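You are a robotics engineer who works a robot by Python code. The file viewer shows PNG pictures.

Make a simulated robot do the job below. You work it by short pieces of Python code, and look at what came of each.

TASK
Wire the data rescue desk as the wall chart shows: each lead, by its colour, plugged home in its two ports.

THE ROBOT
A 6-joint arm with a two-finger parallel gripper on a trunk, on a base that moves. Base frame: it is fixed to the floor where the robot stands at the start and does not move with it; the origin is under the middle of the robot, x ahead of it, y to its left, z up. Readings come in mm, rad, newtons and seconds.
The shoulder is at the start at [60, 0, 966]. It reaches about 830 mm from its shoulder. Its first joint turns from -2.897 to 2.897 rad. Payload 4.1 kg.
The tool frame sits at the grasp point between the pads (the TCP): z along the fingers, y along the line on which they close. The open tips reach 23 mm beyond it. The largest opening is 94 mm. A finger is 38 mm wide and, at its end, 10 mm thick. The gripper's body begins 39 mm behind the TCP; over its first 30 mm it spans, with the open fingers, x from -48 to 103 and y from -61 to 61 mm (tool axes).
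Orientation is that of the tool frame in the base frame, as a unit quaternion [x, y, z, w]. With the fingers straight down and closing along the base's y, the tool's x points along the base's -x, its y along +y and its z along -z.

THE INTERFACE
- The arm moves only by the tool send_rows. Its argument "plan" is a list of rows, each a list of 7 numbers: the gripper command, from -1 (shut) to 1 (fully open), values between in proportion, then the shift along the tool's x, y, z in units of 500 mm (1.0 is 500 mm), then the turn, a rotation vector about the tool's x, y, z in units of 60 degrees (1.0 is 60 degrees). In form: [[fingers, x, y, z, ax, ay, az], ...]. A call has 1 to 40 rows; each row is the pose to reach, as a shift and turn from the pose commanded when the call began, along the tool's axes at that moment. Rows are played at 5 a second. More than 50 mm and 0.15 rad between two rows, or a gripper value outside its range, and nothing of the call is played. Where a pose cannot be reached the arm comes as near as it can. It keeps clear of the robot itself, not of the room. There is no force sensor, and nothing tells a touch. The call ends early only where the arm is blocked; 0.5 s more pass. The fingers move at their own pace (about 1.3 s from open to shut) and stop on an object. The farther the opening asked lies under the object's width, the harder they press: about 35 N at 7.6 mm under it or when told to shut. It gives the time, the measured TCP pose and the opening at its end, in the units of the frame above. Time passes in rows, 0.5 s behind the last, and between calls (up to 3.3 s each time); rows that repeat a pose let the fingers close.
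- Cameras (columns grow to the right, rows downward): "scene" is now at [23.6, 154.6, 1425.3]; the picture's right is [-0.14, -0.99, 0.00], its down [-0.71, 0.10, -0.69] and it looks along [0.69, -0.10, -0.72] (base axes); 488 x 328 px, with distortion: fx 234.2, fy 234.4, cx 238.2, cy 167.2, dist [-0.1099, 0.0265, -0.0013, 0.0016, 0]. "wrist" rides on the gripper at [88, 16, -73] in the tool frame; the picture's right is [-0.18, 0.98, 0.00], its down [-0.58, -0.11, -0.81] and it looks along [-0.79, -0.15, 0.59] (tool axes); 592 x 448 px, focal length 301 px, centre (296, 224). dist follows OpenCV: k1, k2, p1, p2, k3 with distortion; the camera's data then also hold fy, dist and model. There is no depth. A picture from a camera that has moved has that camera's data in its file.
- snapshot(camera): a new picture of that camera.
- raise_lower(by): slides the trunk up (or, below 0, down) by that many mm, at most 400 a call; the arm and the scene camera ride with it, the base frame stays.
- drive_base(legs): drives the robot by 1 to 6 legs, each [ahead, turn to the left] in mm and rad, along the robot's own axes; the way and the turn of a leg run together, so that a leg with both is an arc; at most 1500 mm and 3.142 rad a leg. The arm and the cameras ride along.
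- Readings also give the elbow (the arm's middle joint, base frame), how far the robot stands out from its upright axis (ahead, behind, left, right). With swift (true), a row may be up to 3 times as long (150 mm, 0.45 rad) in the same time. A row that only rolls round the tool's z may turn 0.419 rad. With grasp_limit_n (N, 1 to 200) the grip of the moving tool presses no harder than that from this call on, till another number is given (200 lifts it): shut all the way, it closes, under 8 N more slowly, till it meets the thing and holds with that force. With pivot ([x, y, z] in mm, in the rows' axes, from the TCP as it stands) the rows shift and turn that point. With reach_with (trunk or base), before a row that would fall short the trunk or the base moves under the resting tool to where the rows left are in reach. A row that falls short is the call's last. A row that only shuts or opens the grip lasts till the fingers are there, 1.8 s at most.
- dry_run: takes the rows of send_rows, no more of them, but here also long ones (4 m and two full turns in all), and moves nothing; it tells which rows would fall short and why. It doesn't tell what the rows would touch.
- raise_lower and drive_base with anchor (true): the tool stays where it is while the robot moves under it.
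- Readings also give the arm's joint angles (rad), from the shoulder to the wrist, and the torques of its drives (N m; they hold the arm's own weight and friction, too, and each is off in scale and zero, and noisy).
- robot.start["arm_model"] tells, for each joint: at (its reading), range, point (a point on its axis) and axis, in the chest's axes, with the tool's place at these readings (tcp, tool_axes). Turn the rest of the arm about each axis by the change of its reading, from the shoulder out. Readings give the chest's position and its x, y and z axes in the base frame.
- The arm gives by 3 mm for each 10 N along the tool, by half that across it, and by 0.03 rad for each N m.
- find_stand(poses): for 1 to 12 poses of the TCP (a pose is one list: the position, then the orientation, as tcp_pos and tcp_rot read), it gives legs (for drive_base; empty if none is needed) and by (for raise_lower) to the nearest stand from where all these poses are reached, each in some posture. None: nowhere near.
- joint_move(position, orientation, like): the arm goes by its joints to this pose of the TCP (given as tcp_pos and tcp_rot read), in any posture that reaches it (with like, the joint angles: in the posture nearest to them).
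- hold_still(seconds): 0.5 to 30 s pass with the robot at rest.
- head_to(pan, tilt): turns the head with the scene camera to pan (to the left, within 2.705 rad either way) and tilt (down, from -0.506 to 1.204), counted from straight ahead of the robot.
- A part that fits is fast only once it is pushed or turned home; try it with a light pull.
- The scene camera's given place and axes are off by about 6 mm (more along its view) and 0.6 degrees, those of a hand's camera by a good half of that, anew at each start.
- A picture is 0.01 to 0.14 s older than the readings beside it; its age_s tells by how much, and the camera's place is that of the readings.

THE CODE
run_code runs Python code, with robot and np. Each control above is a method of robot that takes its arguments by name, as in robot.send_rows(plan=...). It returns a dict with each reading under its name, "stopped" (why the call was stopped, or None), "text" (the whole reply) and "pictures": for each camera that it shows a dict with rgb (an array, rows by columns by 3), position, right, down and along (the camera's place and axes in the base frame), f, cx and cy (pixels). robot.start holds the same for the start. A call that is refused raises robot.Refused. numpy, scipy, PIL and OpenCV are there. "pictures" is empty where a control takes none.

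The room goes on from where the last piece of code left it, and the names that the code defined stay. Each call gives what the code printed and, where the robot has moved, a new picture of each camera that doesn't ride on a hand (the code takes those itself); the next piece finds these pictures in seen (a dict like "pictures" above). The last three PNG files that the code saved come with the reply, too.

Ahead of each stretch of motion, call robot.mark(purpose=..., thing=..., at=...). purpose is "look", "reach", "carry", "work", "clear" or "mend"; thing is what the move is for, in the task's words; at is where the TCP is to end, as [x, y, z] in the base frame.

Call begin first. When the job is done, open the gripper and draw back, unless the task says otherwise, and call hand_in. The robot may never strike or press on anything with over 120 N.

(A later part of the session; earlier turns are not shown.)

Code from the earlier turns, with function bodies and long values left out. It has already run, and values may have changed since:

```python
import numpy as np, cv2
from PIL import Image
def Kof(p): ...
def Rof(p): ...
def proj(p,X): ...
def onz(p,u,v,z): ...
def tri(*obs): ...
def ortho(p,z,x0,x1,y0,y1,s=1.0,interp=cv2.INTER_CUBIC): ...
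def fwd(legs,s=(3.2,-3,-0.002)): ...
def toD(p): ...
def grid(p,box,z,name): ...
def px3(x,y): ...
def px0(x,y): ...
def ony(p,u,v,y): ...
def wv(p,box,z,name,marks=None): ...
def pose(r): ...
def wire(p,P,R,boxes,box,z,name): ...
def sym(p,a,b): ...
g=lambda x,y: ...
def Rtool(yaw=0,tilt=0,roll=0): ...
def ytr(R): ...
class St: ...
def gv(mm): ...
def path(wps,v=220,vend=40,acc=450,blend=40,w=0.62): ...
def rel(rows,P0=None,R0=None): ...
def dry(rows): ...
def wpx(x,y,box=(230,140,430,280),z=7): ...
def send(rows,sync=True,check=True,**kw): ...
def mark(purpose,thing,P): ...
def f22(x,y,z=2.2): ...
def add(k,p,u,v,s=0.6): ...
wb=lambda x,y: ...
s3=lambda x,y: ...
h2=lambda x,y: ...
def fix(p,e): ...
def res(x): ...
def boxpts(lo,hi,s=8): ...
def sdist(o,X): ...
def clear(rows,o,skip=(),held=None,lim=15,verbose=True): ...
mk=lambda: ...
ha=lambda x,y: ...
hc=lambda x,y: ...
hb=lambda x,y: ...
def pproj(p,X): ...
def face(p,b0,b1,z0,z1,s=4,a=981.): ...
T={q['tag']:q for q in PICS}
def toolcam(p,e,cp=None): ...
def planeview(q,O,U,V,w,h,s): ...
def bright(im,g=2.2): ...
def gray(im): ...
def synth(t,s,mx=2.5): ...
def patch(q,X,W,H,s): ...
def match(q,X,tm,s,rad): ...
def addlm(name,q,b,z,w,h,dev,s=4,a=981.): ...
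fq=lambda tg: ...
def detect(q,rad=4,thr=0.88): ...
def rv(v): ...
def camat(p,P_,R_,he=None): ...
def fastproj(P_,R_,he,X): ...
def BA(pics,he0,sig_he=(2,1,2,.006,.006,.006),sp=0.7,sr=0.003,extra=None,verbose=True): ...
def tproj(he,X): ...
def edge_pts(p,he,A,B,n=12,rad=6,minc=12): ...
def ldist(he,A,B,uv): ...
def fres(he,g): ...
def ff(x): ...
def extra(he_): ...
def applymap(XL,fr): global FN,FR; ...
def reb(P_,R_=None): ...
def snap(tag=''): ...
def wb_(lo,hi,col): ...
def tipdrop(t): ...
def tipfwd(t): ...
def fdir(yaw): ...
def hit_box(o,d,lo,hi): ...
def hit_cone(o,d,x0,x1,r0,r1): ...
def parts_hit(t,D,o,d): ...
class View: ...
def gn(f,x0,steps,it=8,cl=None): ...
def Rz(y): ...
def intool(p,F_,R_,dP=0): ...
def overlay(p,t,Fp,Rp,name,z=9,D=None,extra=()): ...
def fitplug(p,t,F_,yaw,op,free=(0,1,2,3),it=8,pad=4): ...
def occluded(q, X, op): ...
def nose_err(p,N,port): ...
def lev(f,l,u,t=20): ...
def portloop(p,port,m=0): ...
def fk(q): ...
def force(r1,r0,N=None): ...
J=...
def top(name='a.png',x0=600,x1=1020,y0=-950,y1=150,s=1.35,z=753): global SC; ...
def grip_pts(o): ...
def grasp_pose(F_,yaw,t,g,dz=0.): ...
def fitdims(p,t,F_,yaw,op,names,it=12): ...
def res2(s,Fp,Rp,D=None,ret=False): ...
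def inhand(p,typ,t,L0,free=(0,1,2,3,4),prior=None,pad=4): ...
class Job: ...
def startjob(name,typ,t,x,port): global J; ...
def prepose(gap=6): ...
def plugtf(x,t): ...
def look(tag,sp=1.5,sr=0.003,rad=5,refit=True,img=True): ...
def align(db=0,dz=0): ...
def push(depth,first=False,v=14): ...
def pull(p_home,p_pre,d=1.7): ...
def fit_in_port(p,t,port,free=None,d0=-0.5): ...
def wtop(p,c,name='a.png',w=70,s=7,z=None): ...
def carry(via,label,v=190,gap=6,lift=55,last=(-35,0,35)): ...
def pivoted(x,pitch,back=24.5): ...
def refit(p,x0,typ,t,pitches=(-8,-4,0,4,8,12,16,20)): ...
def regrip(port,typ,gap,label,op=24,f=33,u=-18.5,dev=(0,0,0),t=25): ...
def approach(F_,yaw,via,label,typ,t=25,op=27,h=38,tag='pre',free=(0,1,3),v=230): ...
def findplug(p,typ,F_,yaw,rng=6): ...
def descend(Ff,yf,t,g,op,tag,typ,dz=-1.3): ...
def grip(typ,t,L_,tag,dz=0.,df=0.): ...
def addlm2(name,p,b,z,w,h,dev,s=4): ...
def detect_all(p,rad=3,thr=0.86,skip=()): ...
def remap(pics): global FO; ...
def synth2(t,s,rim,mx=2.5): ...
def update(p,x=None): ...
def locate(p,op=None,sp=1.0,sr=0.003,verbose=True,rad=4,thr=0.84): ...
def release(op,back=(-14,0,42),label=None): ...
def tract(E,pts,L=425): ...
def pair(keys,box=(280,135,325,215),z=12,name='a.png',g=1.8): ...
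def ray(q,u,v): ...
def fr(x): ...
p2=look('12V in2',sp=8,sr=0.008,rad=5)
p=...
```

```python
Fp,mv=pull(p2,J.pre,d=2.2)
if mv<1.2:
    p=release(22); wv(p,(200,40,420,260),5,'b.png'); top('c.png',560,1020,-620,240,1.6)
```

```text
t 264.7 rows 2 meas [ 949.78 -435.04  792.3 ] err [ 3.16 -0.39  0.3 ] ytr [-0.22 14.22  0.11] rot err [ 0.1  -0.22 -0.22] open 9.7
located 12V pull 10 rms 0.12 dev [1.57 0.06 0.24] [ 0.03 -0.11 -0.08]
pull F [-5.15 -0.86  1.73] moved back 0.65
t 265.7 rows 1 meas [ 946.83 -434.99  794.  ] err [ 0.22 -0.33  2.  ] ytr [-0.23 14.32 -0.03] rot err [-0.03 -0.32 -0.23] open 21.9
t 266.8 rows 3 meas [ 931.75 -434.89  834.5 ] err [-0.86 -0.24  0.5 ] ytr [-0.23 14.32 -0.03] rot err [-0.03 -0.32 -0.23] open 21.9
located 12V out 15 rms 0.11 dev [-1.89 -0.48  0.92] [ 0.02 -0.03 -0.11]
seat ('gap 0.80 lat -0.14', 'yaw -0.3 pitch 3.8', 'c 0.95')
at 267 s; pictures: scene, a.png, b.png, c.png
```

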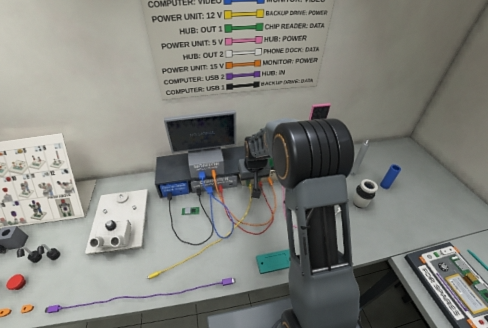

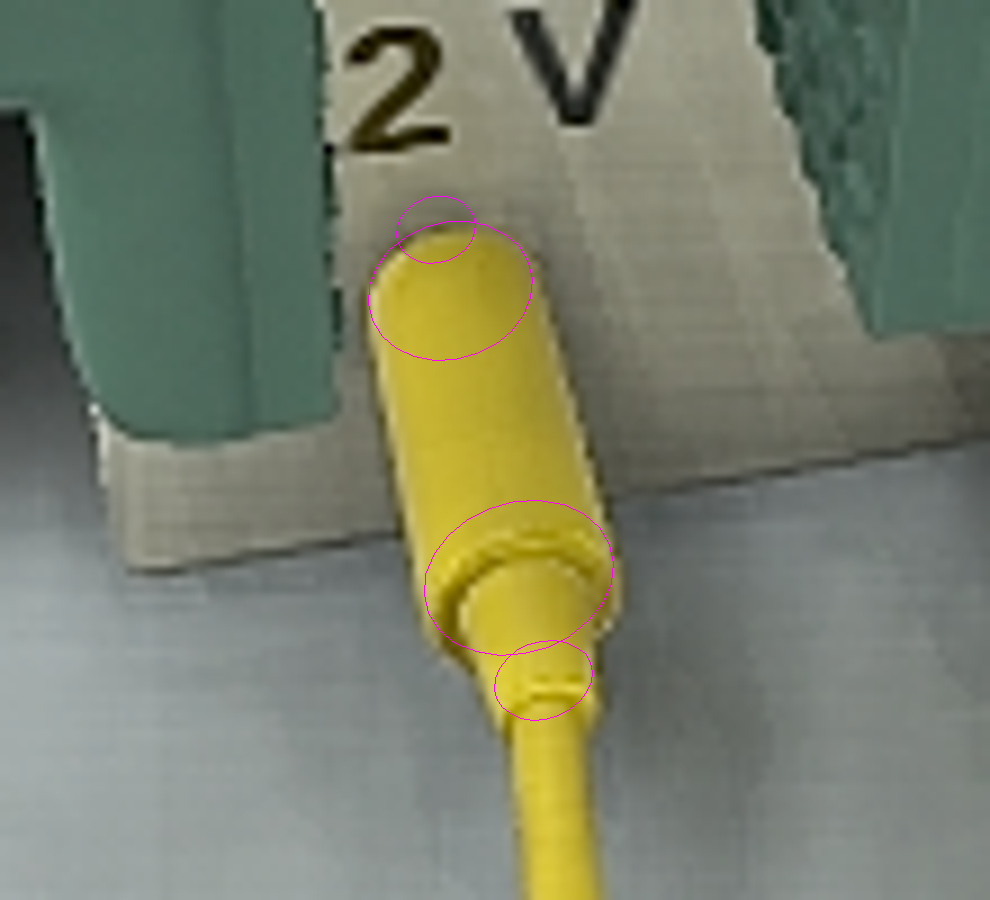

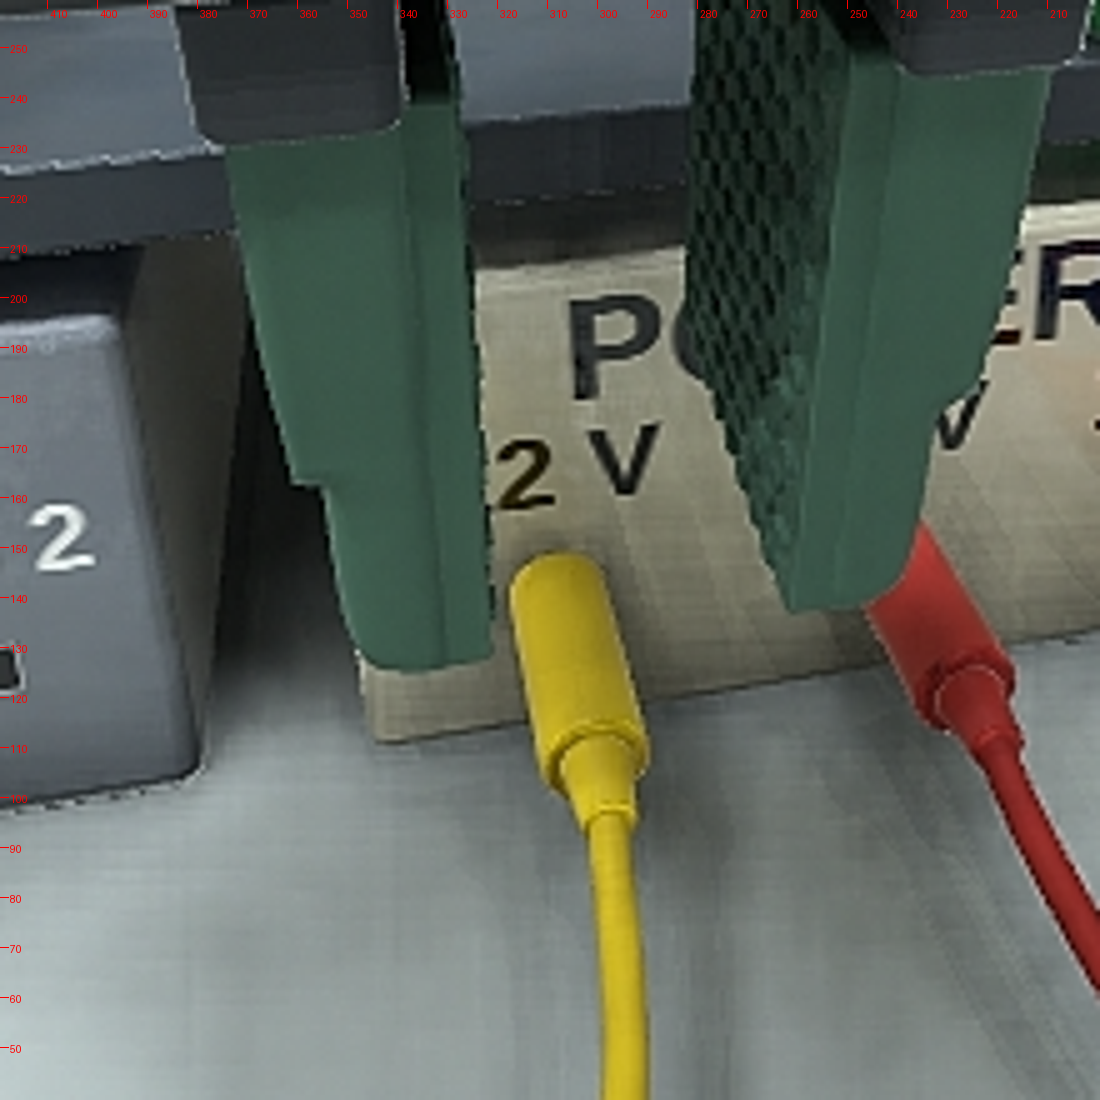

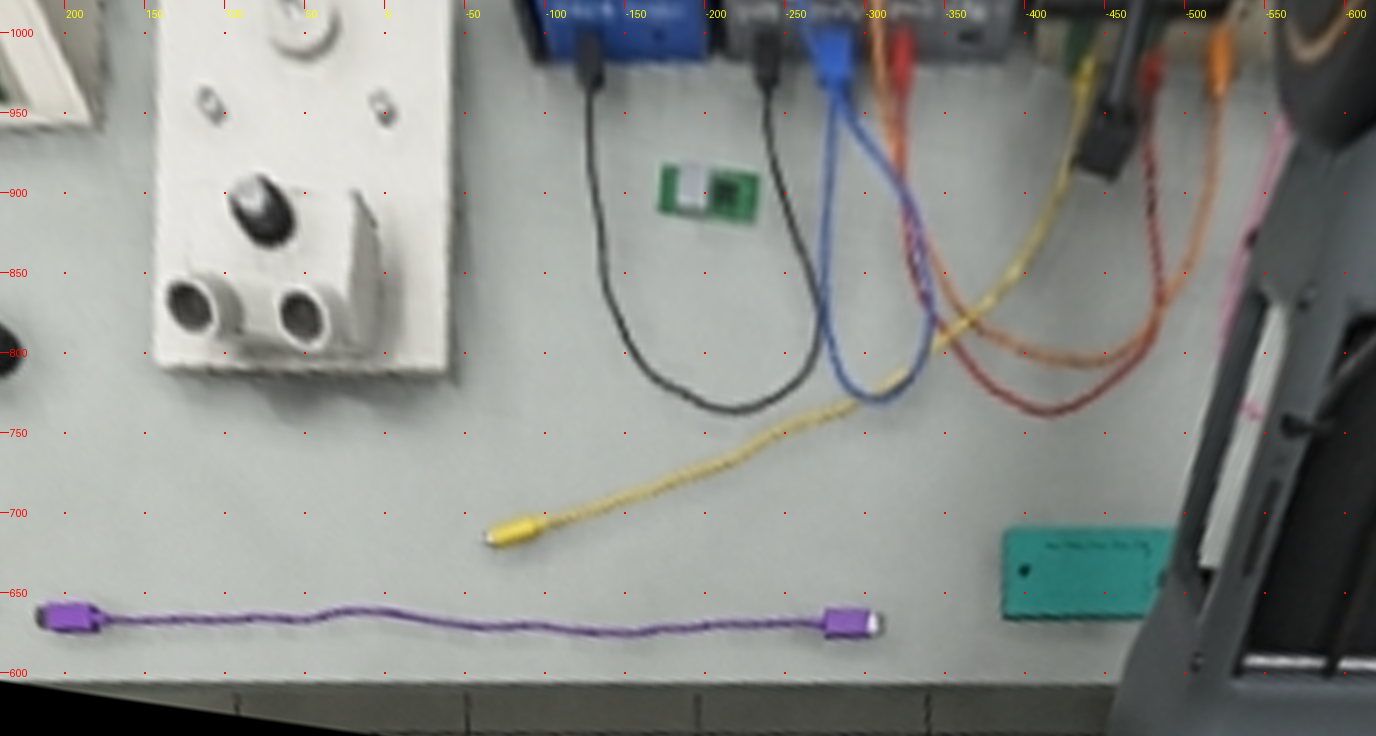

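```python
p=approach((678.5,-69),105,[((860,-420,880),10),((740,-190,875),78)],'yellow lead',"b",t=14,op=24,h=34,tag='yellowL pre')
Ff,yf,c=findplug(p,'b',(678.5,-69),105)
```

```text
near: {}
t 270.9 rows 18 meas [687.02 -93.36 812.2 ] err [1.94 0.19 1.83] ytr [104.78  14.19  -0.22] rot err [ 0.24 -0.17 -0.22] open 24.3
plug [677.62 -73.27 755.15] yaw 107.5 cost 0.72
at 271 s; pictures: scene, c.png, a.png, b.png
```

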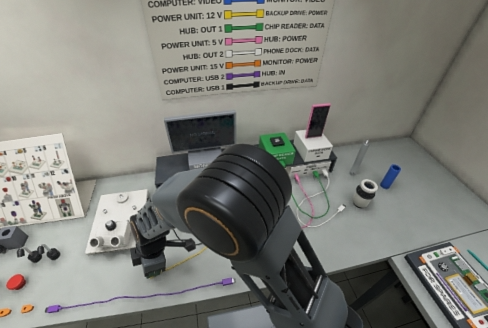

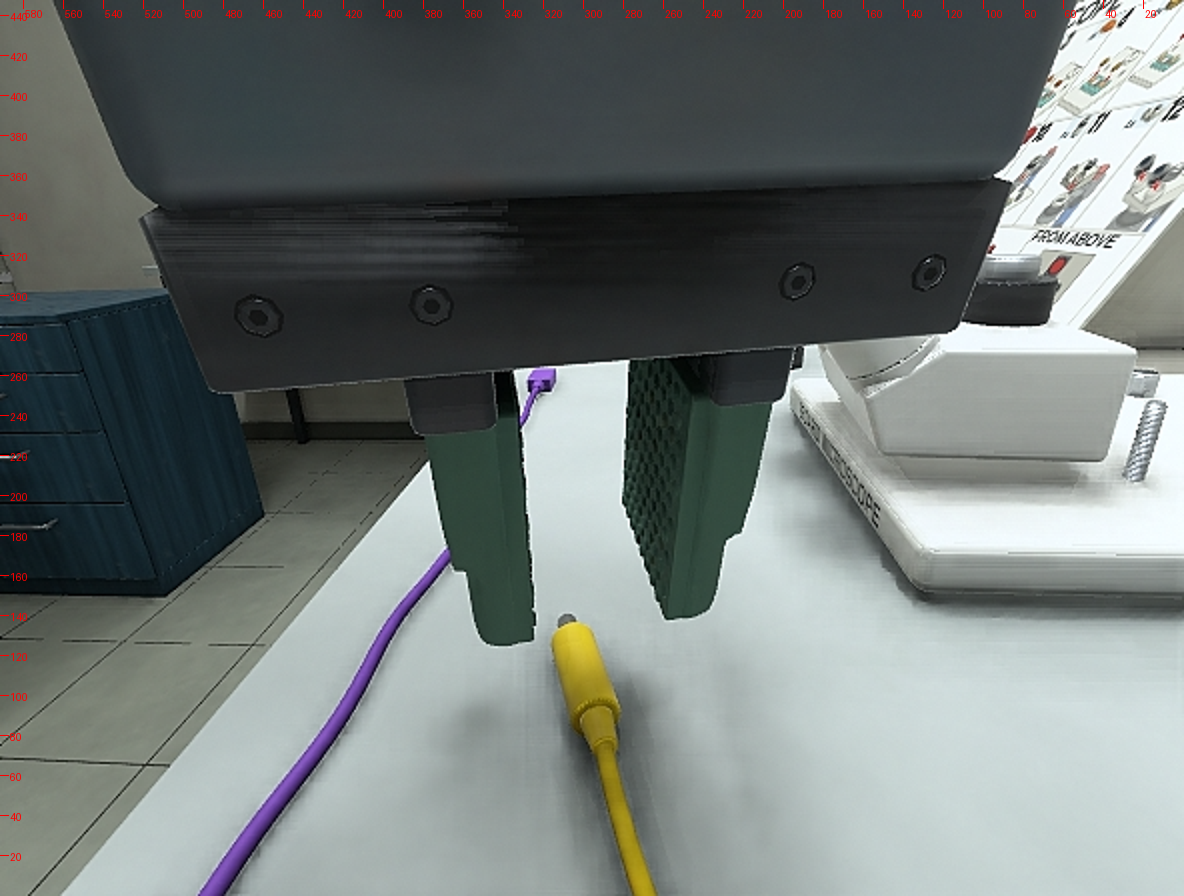

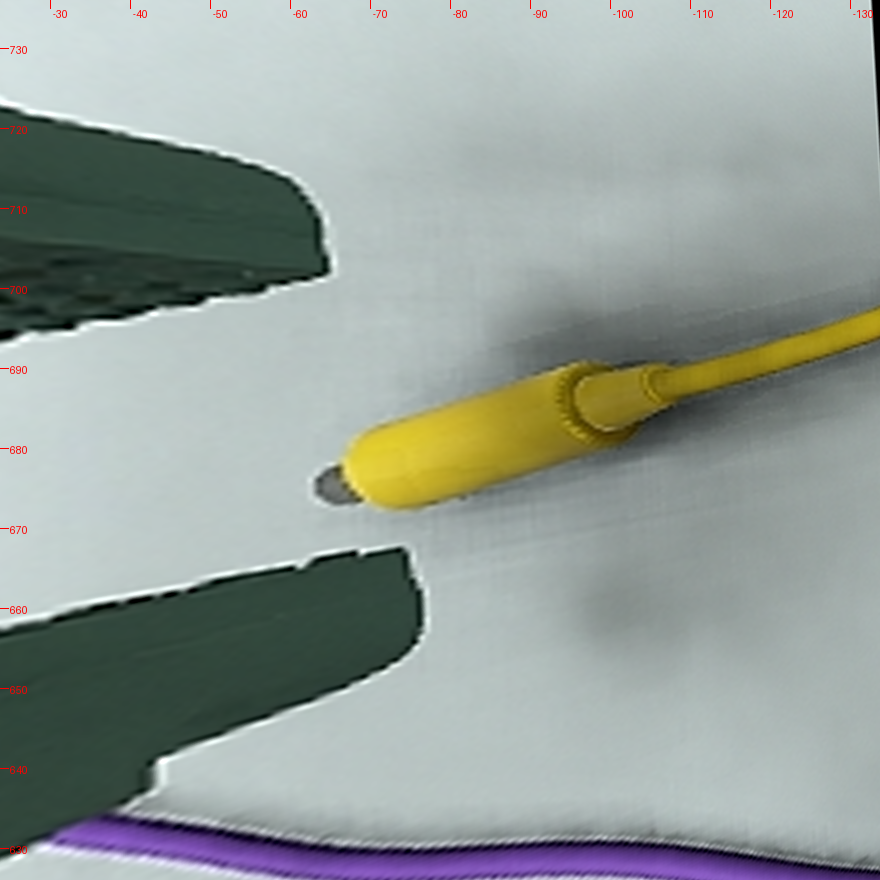

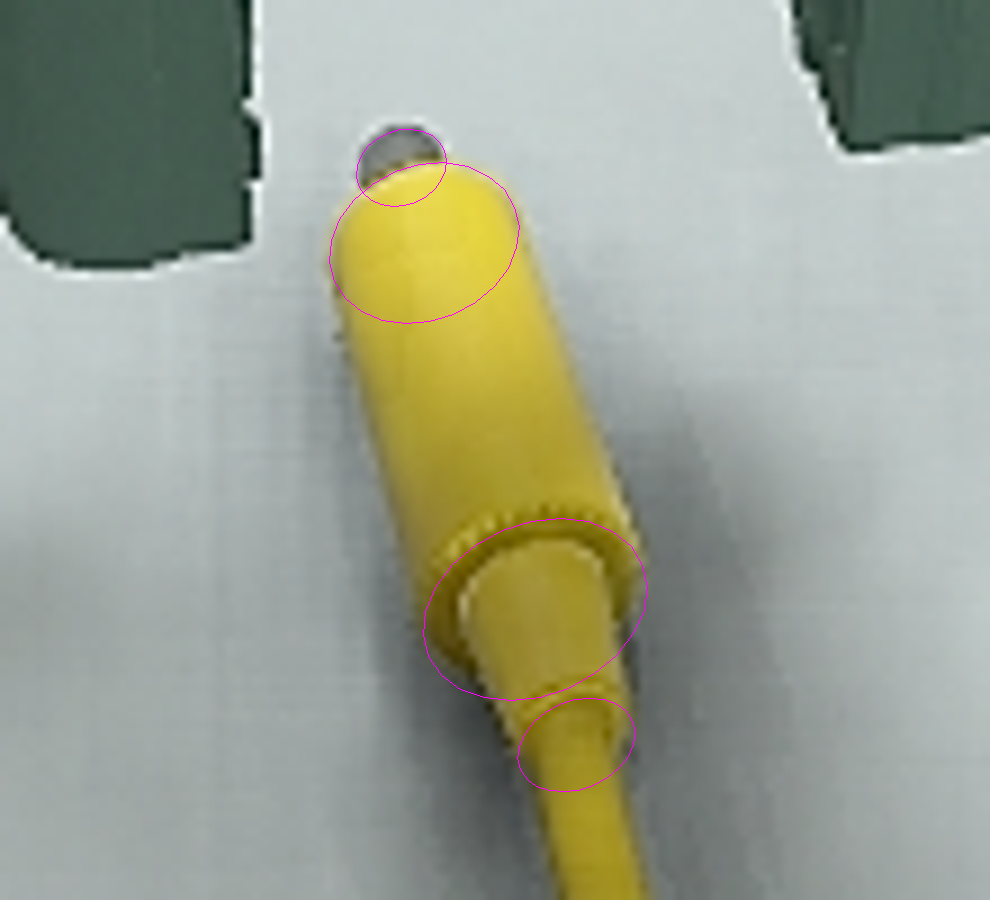

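```python
L_,dy=descend(Ff,yf,14,3.4,24,'yellowL at','b',dz=-1.0)
if 2.3<L_[0]-tipfwd(14)<5.5 and abs(L_[1])<2.5 and abs(dy)<2:
    Image.open('a.png').save('b.png'); x=grip('b',14,L_,'yellowL grip')
```

```text
t 271.8 rows 3 meas [687.06 -99.4  776.6 ] err [ 1.37 -0.55  1.23] ytr [107.12  14.24  -0.1 ] rot err [ 0.26 -0.03 -0.38] open 24.2
F [ 0.35 -1.5   1.41]
in hand by size [ 27.58  -0.82 -21.19] by touch [ 28.49  -0.93 -21.67] g 5.07 dyaw -0.10 cost 1.19
t 272.5 rows 1 meas [688.4  -98.59 776.9 ] err [ 1.82 -0.02  1.53] ytr [107.12  14.24  -0.1 ] rot err [ 0.26 -0.03 -0.38] open 9.6
F [-0.35 -0.63  0.49]
fit [ 28.98   0.   -21.67   0.04   0.  ] c 2.42
at 273 s; pictures: scene, b.png, a.png
```

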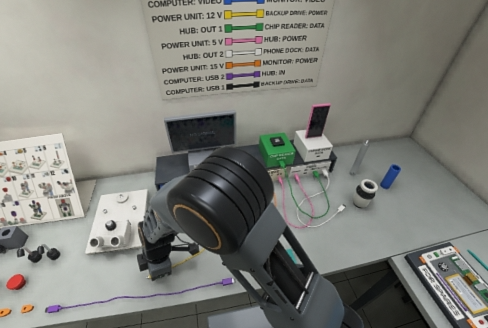

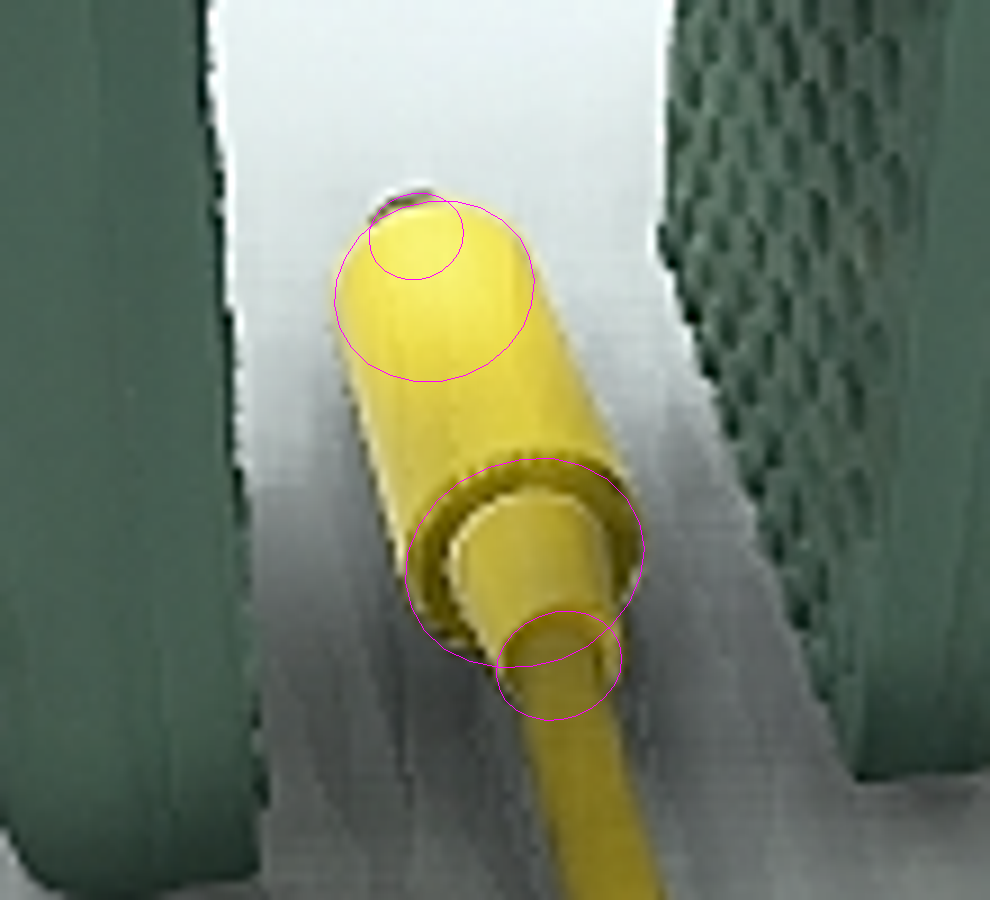

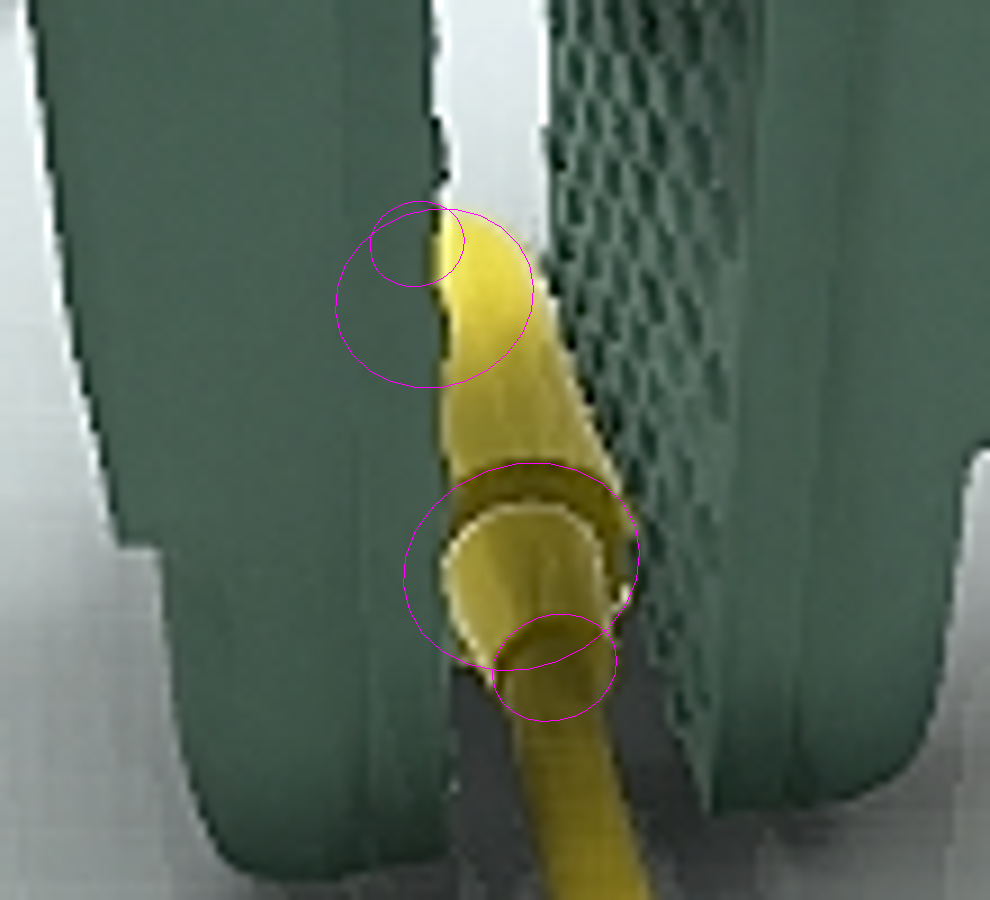

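```python
startjob('yellow','b',14,[28.9,0.0,-21.65,0,0],'bk pow')
p=carry([((755,-160,840),48),((860,-172,840),5)],'yellow lead to BACKUP DRIVE POWER',lift=40,last=(-30,0,28),v=180)
top('c.png',560,1020,-620,240,1.6)
```

```text
near: {('fing', 'chip'): (7.0, 21), ('fing', 'table'): (3.8, 1), ('bump', 'rack'): (10.0, 21)}
t 277.1 rows 21 meas [ 937.29 -177.71  793.8 ] err [ 2.31 -0.46  2.24] ytr [ 0.1  13.84 -0.1 ] rot err [-0.11  0.16  0.1 ] open 9.6
located bk pow pre 12 rms 0.11 dev [-0.04 -0.44  1.65] [-0.12  0.45  0.31]
in hand [ 28.9    0.65 -20.86   1.55   3.2 ] c 1.56
nose-port [-5.92 -0.59  0.56] +- [0.15 0.05 0.07] body gap 13.02 ytr [ 0.31 13.54 -0.12]
at 277 s; pictures: scene, a.png, b.png, c.png
```

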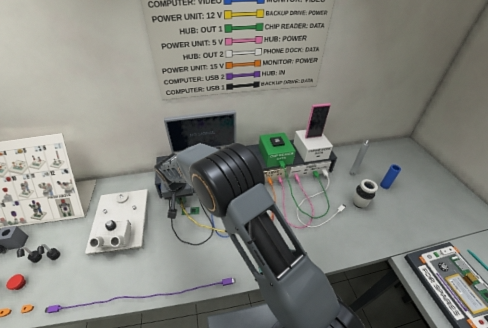

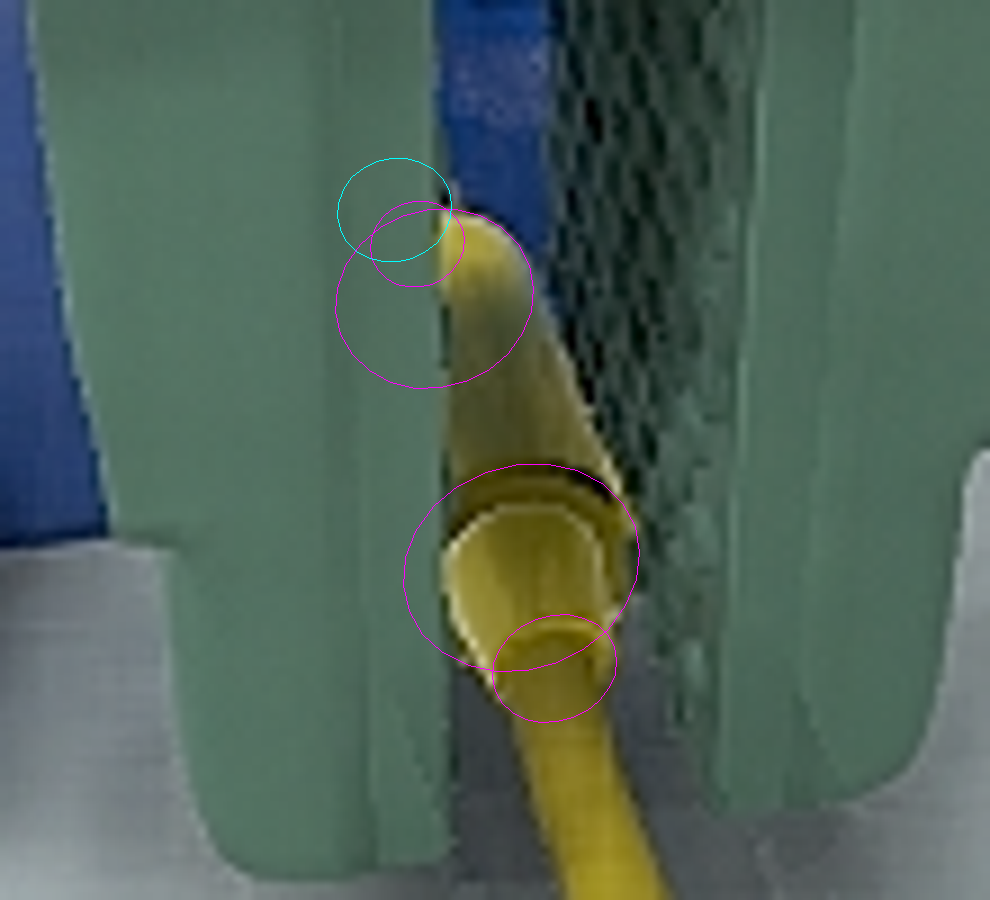

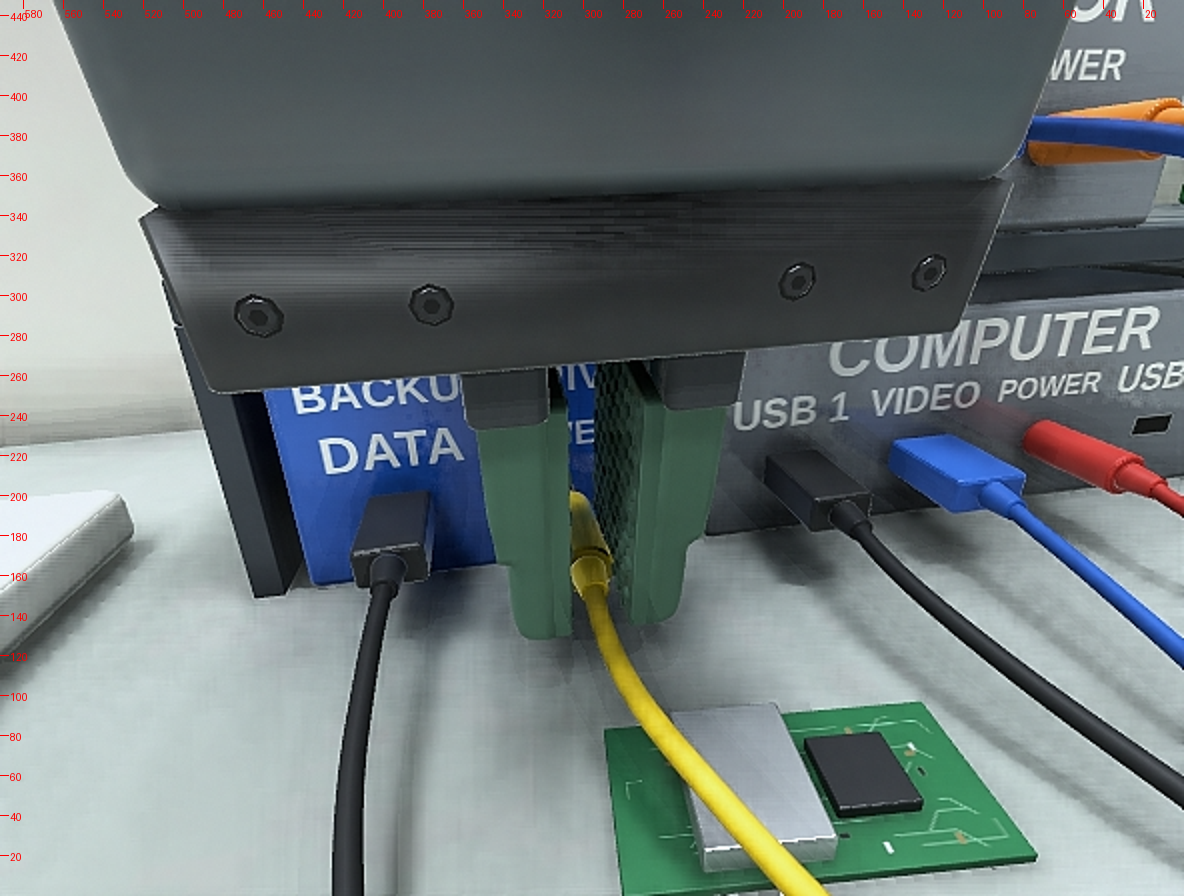

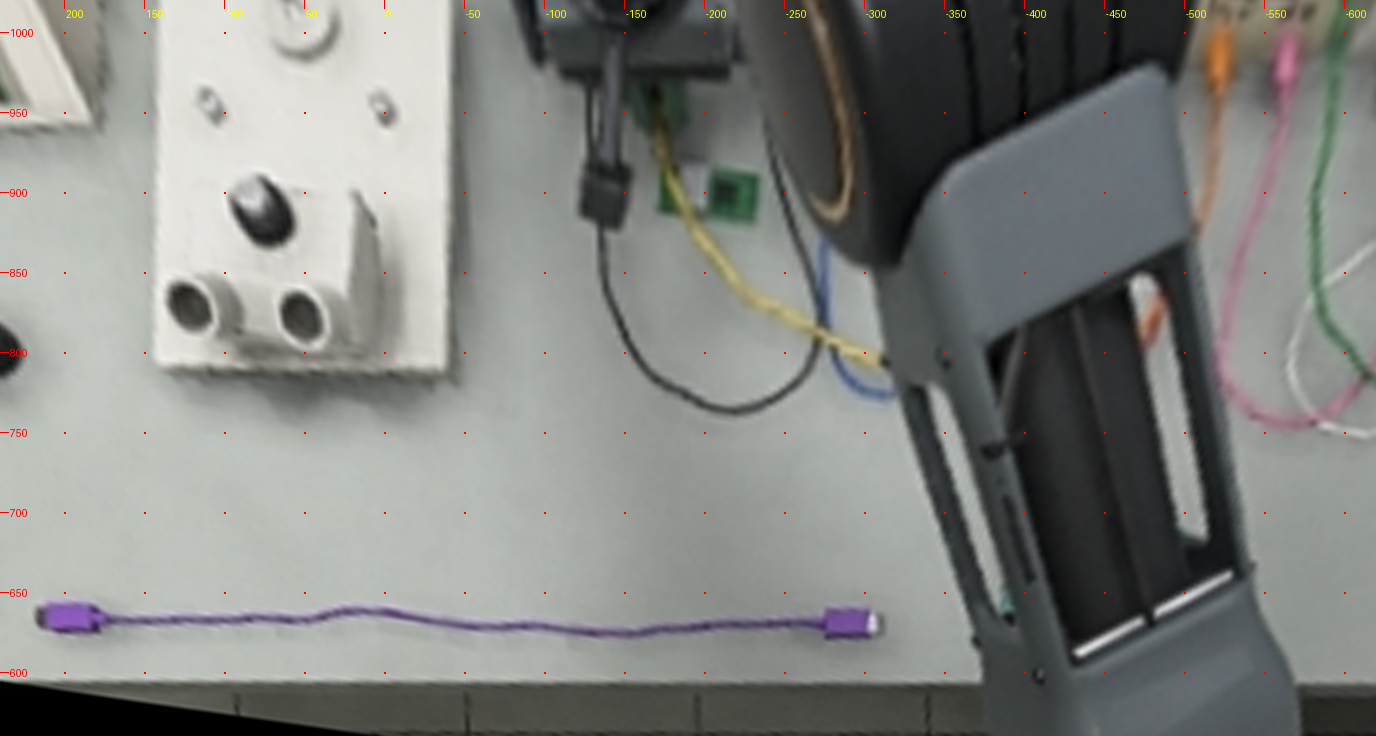

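```python
update(p,[28.9,0.0,-21.65,0,0]); align(dz=0.1); push(8,True); p1=look('bk pow in1',sp=4,sr=0.006,rad=5)
```

```text
nose-port [-5.92 -0.59  0.56] [0.15 0.05 0.07]
t 278.7 rows 6 meas [ 947.06 -177.57  792.6 ] err [-1.84 -0.91  1.5 ] ytr [-0.15 13.37 -0.11] rot err [-0.11  0.63 -0.15] open 9.6
cmd depth 8 F [ 8.18  0.09 -0.73]
located bk pow in1 11 rms 0.12 dev [-3.45 -0.07  1.31] [-0.21  0.61 -0.08]
in hand [ 28.9    0.3  -20.43   0.53   3.03] c 1.33
nose-port [ 4.54  0.1  -0.33] +- [0.17 0.04 0.07] body gap 2.56 ytr [-0.08 13.39 -0.21]
at 279 s; pictures: scene, b.png, a.png
```

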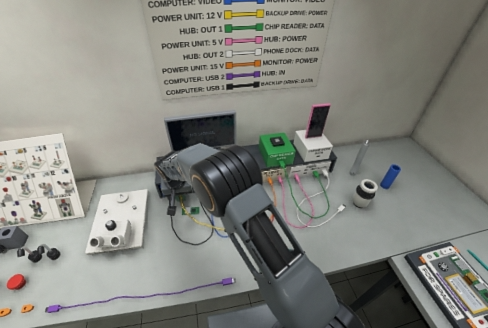

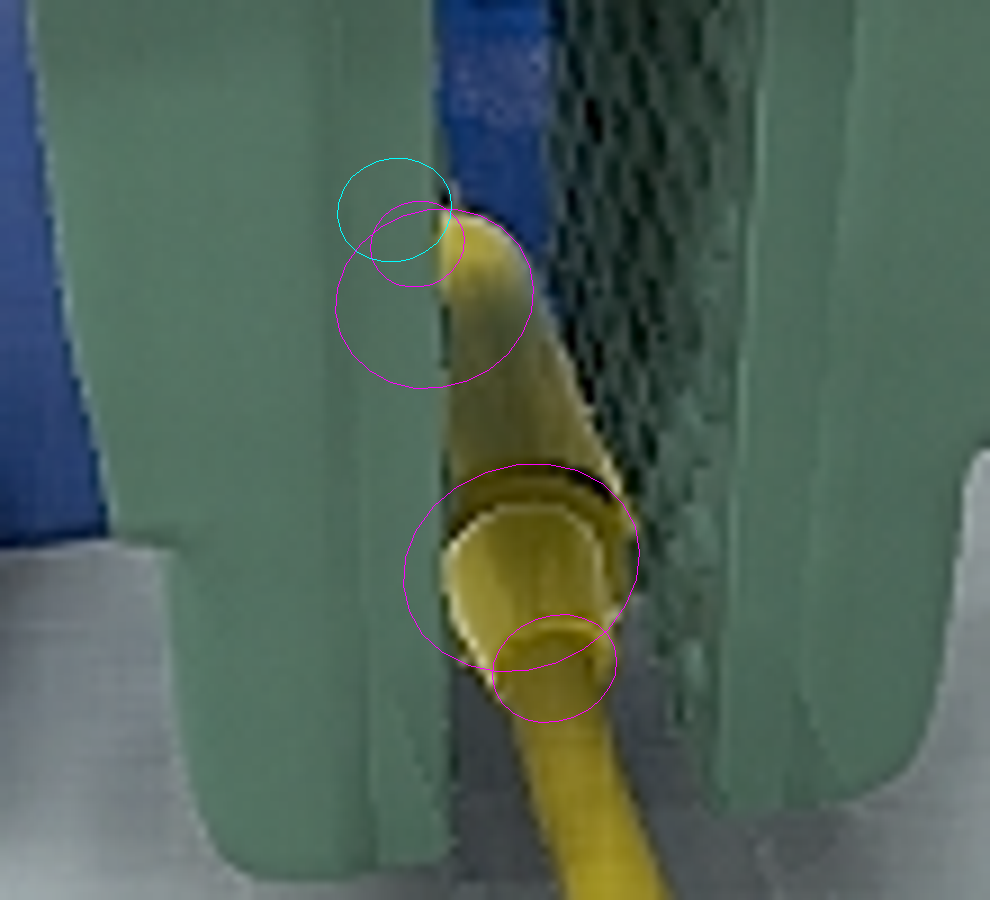

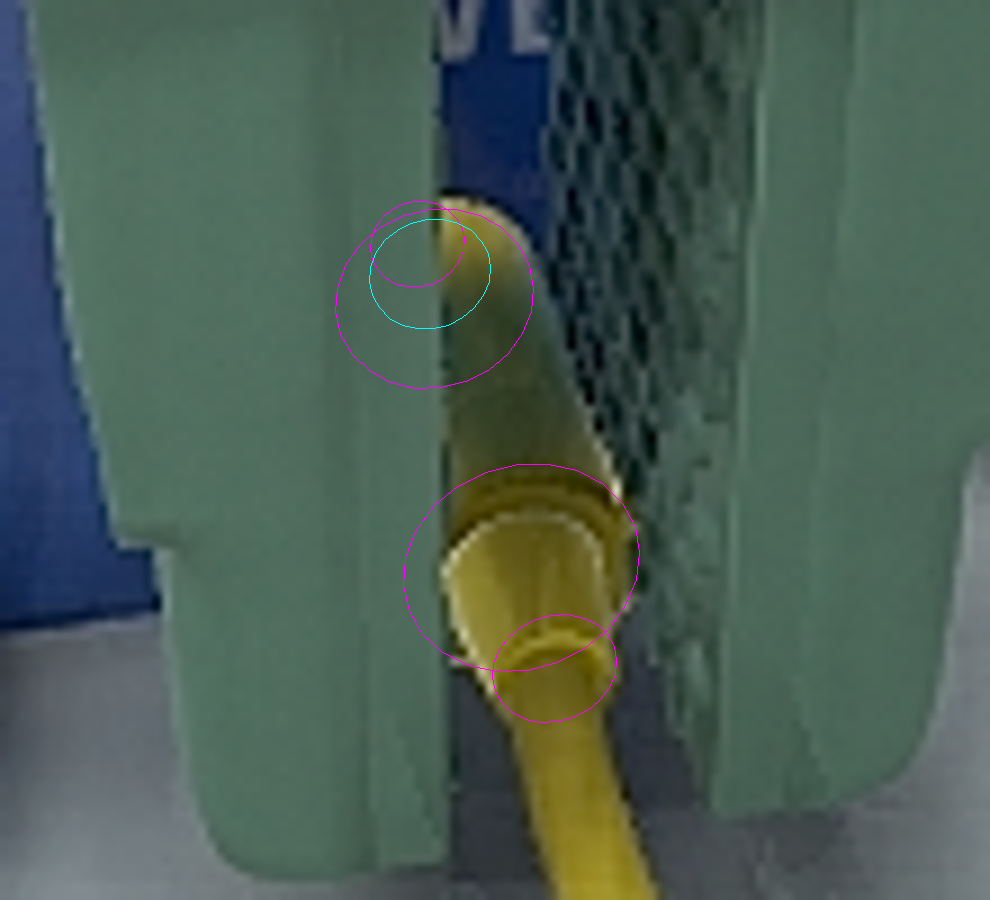

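```python
J.Pal[2]+=0.6; push(16); p2=look('bk pow in2',sp=8,sr=0.008,rad=5)
for k in ['bk pow in1','bk pow in2']: print(fit_in_port(T[k],'b','bk pow')[:3])
```

```text
t 279.5 rows 3 meas [ 949.32 -175.6   793.2 ] err [-7.57  1.06  1.5 ] ytr [-0.2  12.38 -0.41] rot err [-0.41  1.62 -0.2 ] open 9.7
cmd depth 16 F [22.49  1.46 -0.22]
located bk pow in2 12 rms 0.13 dev [-9.49  0.09  1.41] [-0.45  1.97 -0.13]
in hand [ 28.9    0.68 -20.09   1.36   4.36] c 1.23
nose-port [ 5.96  0.13 -0.48] +- [0.16 0.04 0.07] body gap 1.14 ytr [-0.12 12.04 -0.45]
('gap 4.70 lat -1.28', 'yaw -3.0 pitch -1.7', 'c 1.24')
('gap 3.14 lat -1.35', 'yaw -3.3 pitch -2.6', 'c 1.18')
at 279 s; pictures: scene, a.png
```

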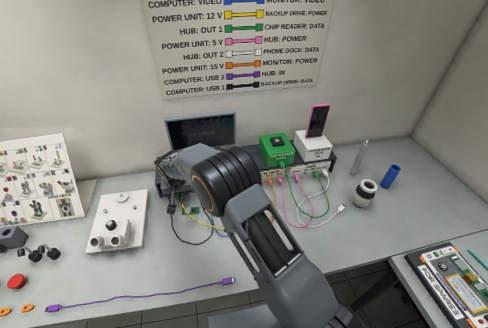

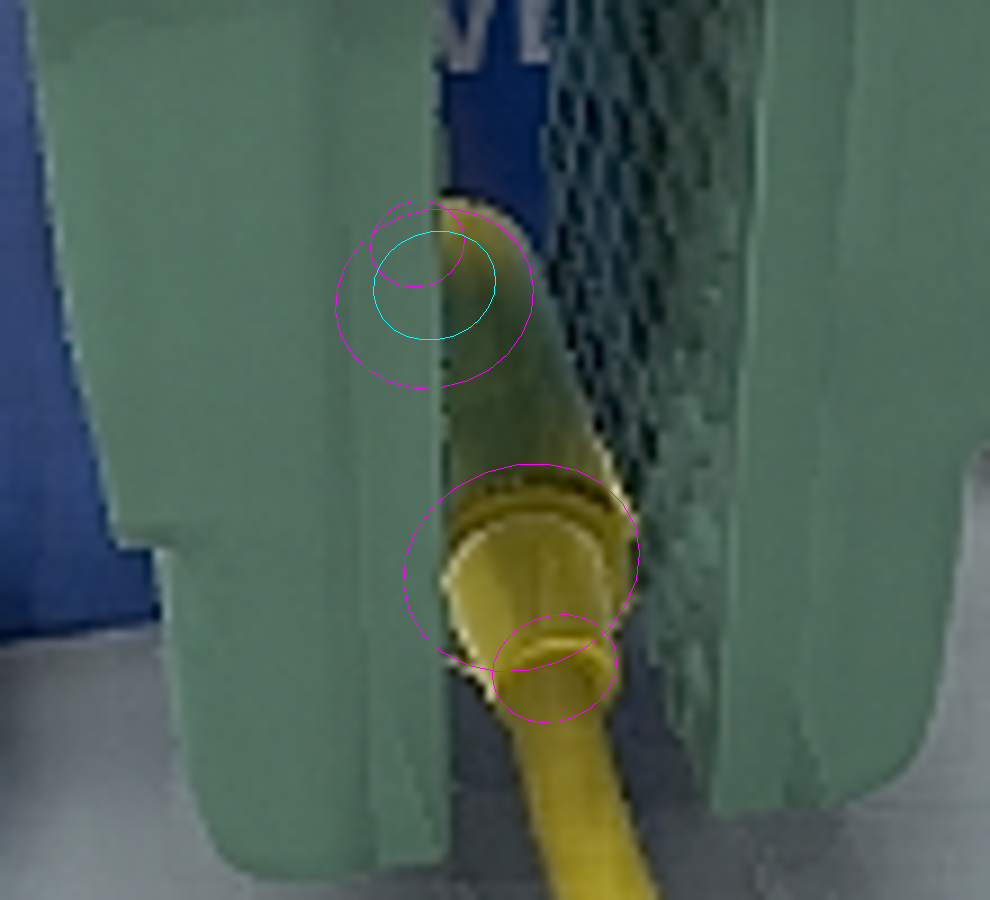

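```python
push(19); p3=look('bk pow in3',sp=11,sr=0.01,rad=5); pair(['bk pow pre','bk pow in1','bk pow in2','bk pow in3'],box=(282,140,318,215),z=11,name='b.png')
```

```text
t 279.9 rows 2 meas [ 949.73 -175.63  793.2 ] err [-10.16   1.03   1.5 ] ytr [-0.32 12.25 -0.49] rot err [-0.49  1.75 -0.33] open 9.7
cmd depth 19 F [28.92  1.36 -3.87]
located bk pow in3 12 rms 0.13 dev [-12.06   0.07   1.51] [-0.41  2.19 -0.12]
in hand [ 28.9    0.3  -20.48   0.69   3.69] c 1.30
nose-port [ 6.3   0.13 -0.5 ] +- [0.16 0.04 0.07] body gap 0.80 ytr [-0.12 11.81 -0.41]
at 280 s; pictures: scene, a.png, b.png
```

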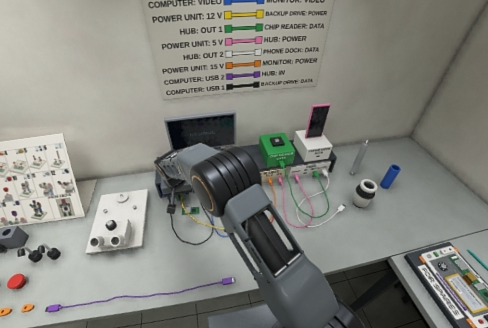

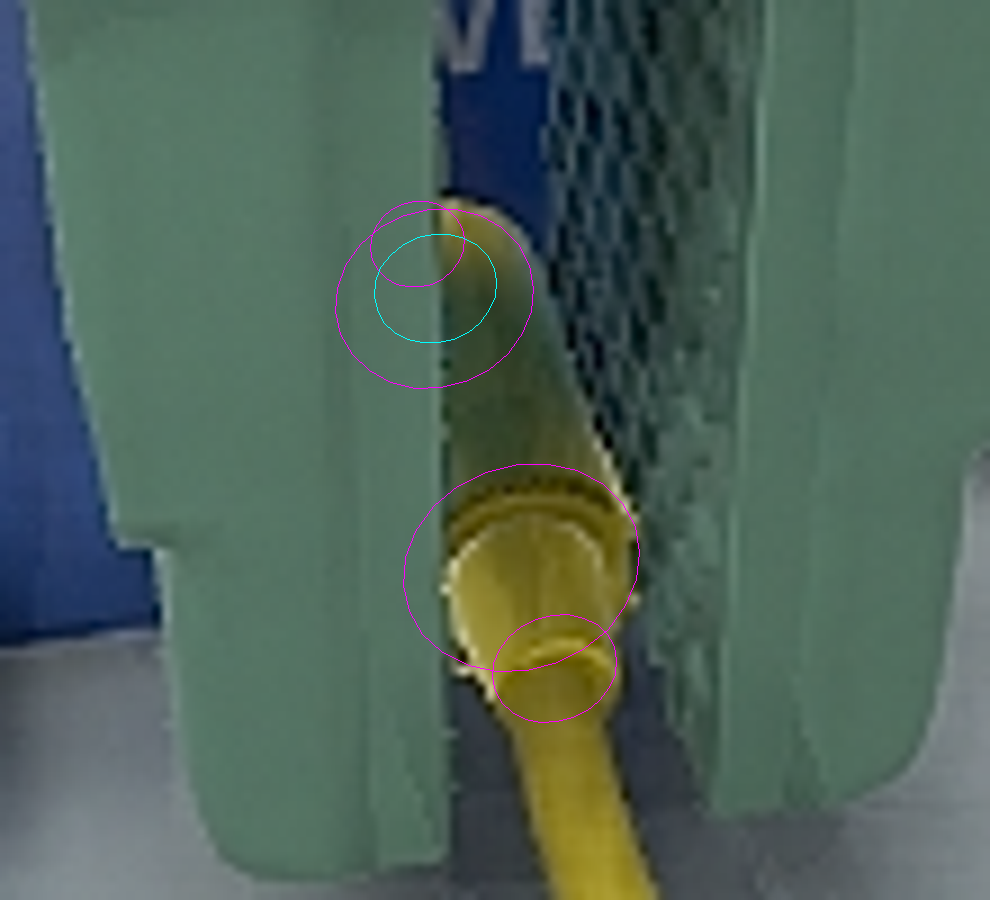

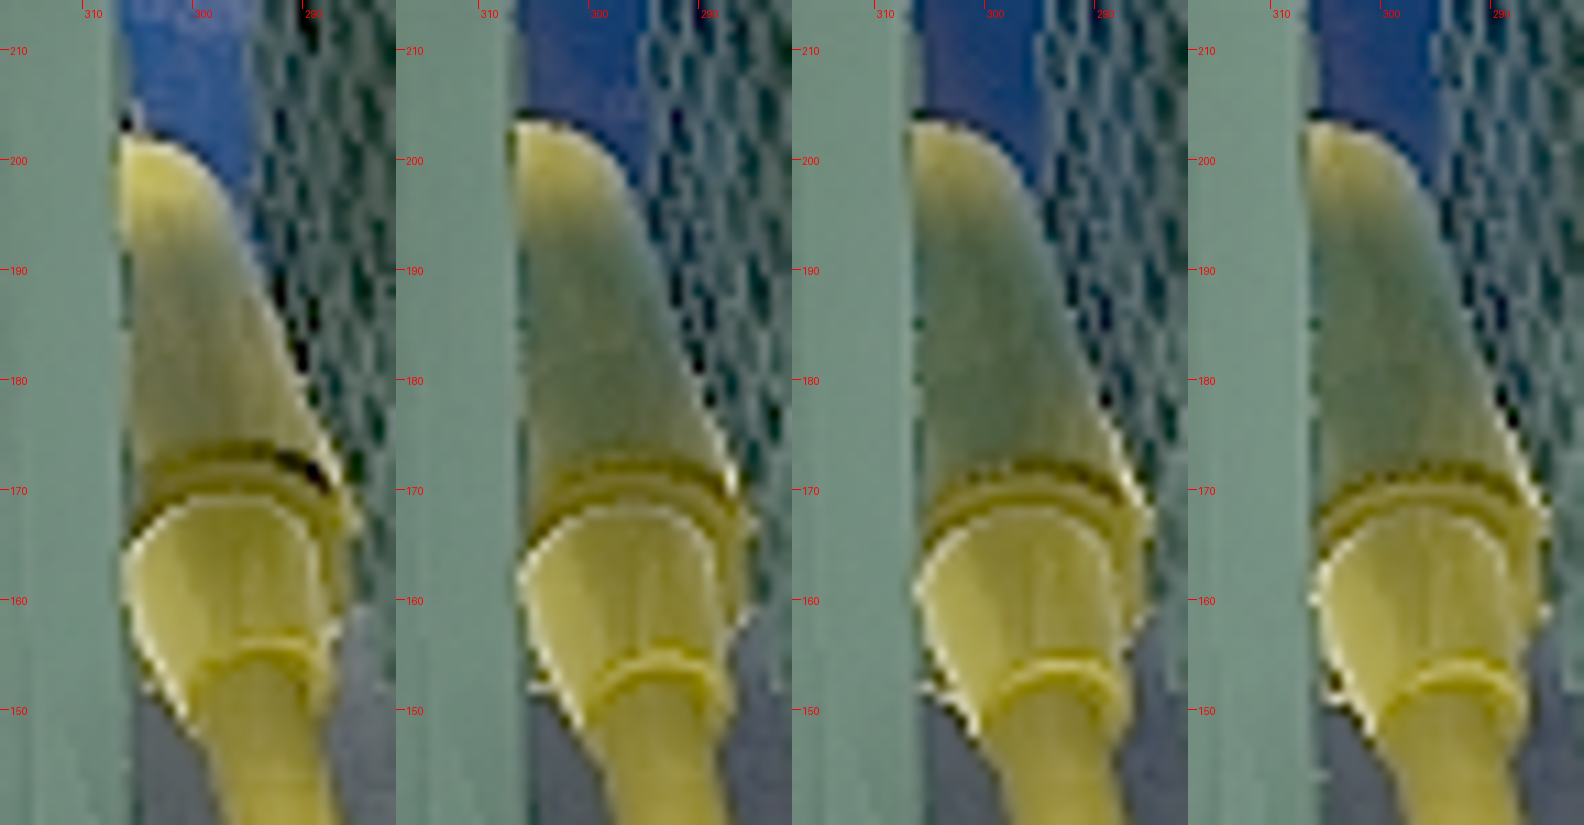

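```python
Fp,mv=pull(p2,J.pre,d=2.2)
if mv<1.2:
    p=release(22); wv(p,(120,40,420,260),4,'b.png'); top('c.png',560,1020,-620,240,1.6)
```

```text
t 280.9 rows 3 meas [ 948.78 -176.57  791.  ] err [ 3.53  0.09 -0.7 ] ytr [-0.08 13.9   0.26] rot err [ 0.26  0.1  -0.08] open 9.6
located bk pow pull 11 rms 0.12 dev [ 1.93 -0.25  0.37] [ 0.04  0.29 -0.01]
pull F [-5.9  -1.26  2.98] moved back 0.23
t 281.8 rows 1 meas [ 947.11 -175.58  793.6 ] err [1.86 1.08 1.9 ] ytr [ 0.01 14.    0.11] rot err [0.11 0.   0.01] open 21.7
t 282.9 rows 3 meas [ 931.96 -175.36  833.3 ] err [ 0.71  1.3  -0.4 ] ytr [-0.1  14.    0.13] rot err [ 0.13  0.   -0.1 ] open 21.7
located bk pow out 14 rms 0.11 dev [-0.9  -0.3   0.71] [0.07 0.2  0.12]
seat ('gap 1.14 lat -0.01', 'yaw -0.4 pitch 1.6', 'c 2.16')
at 283 s; pictures: scene, a.png, b.png, c.png
```

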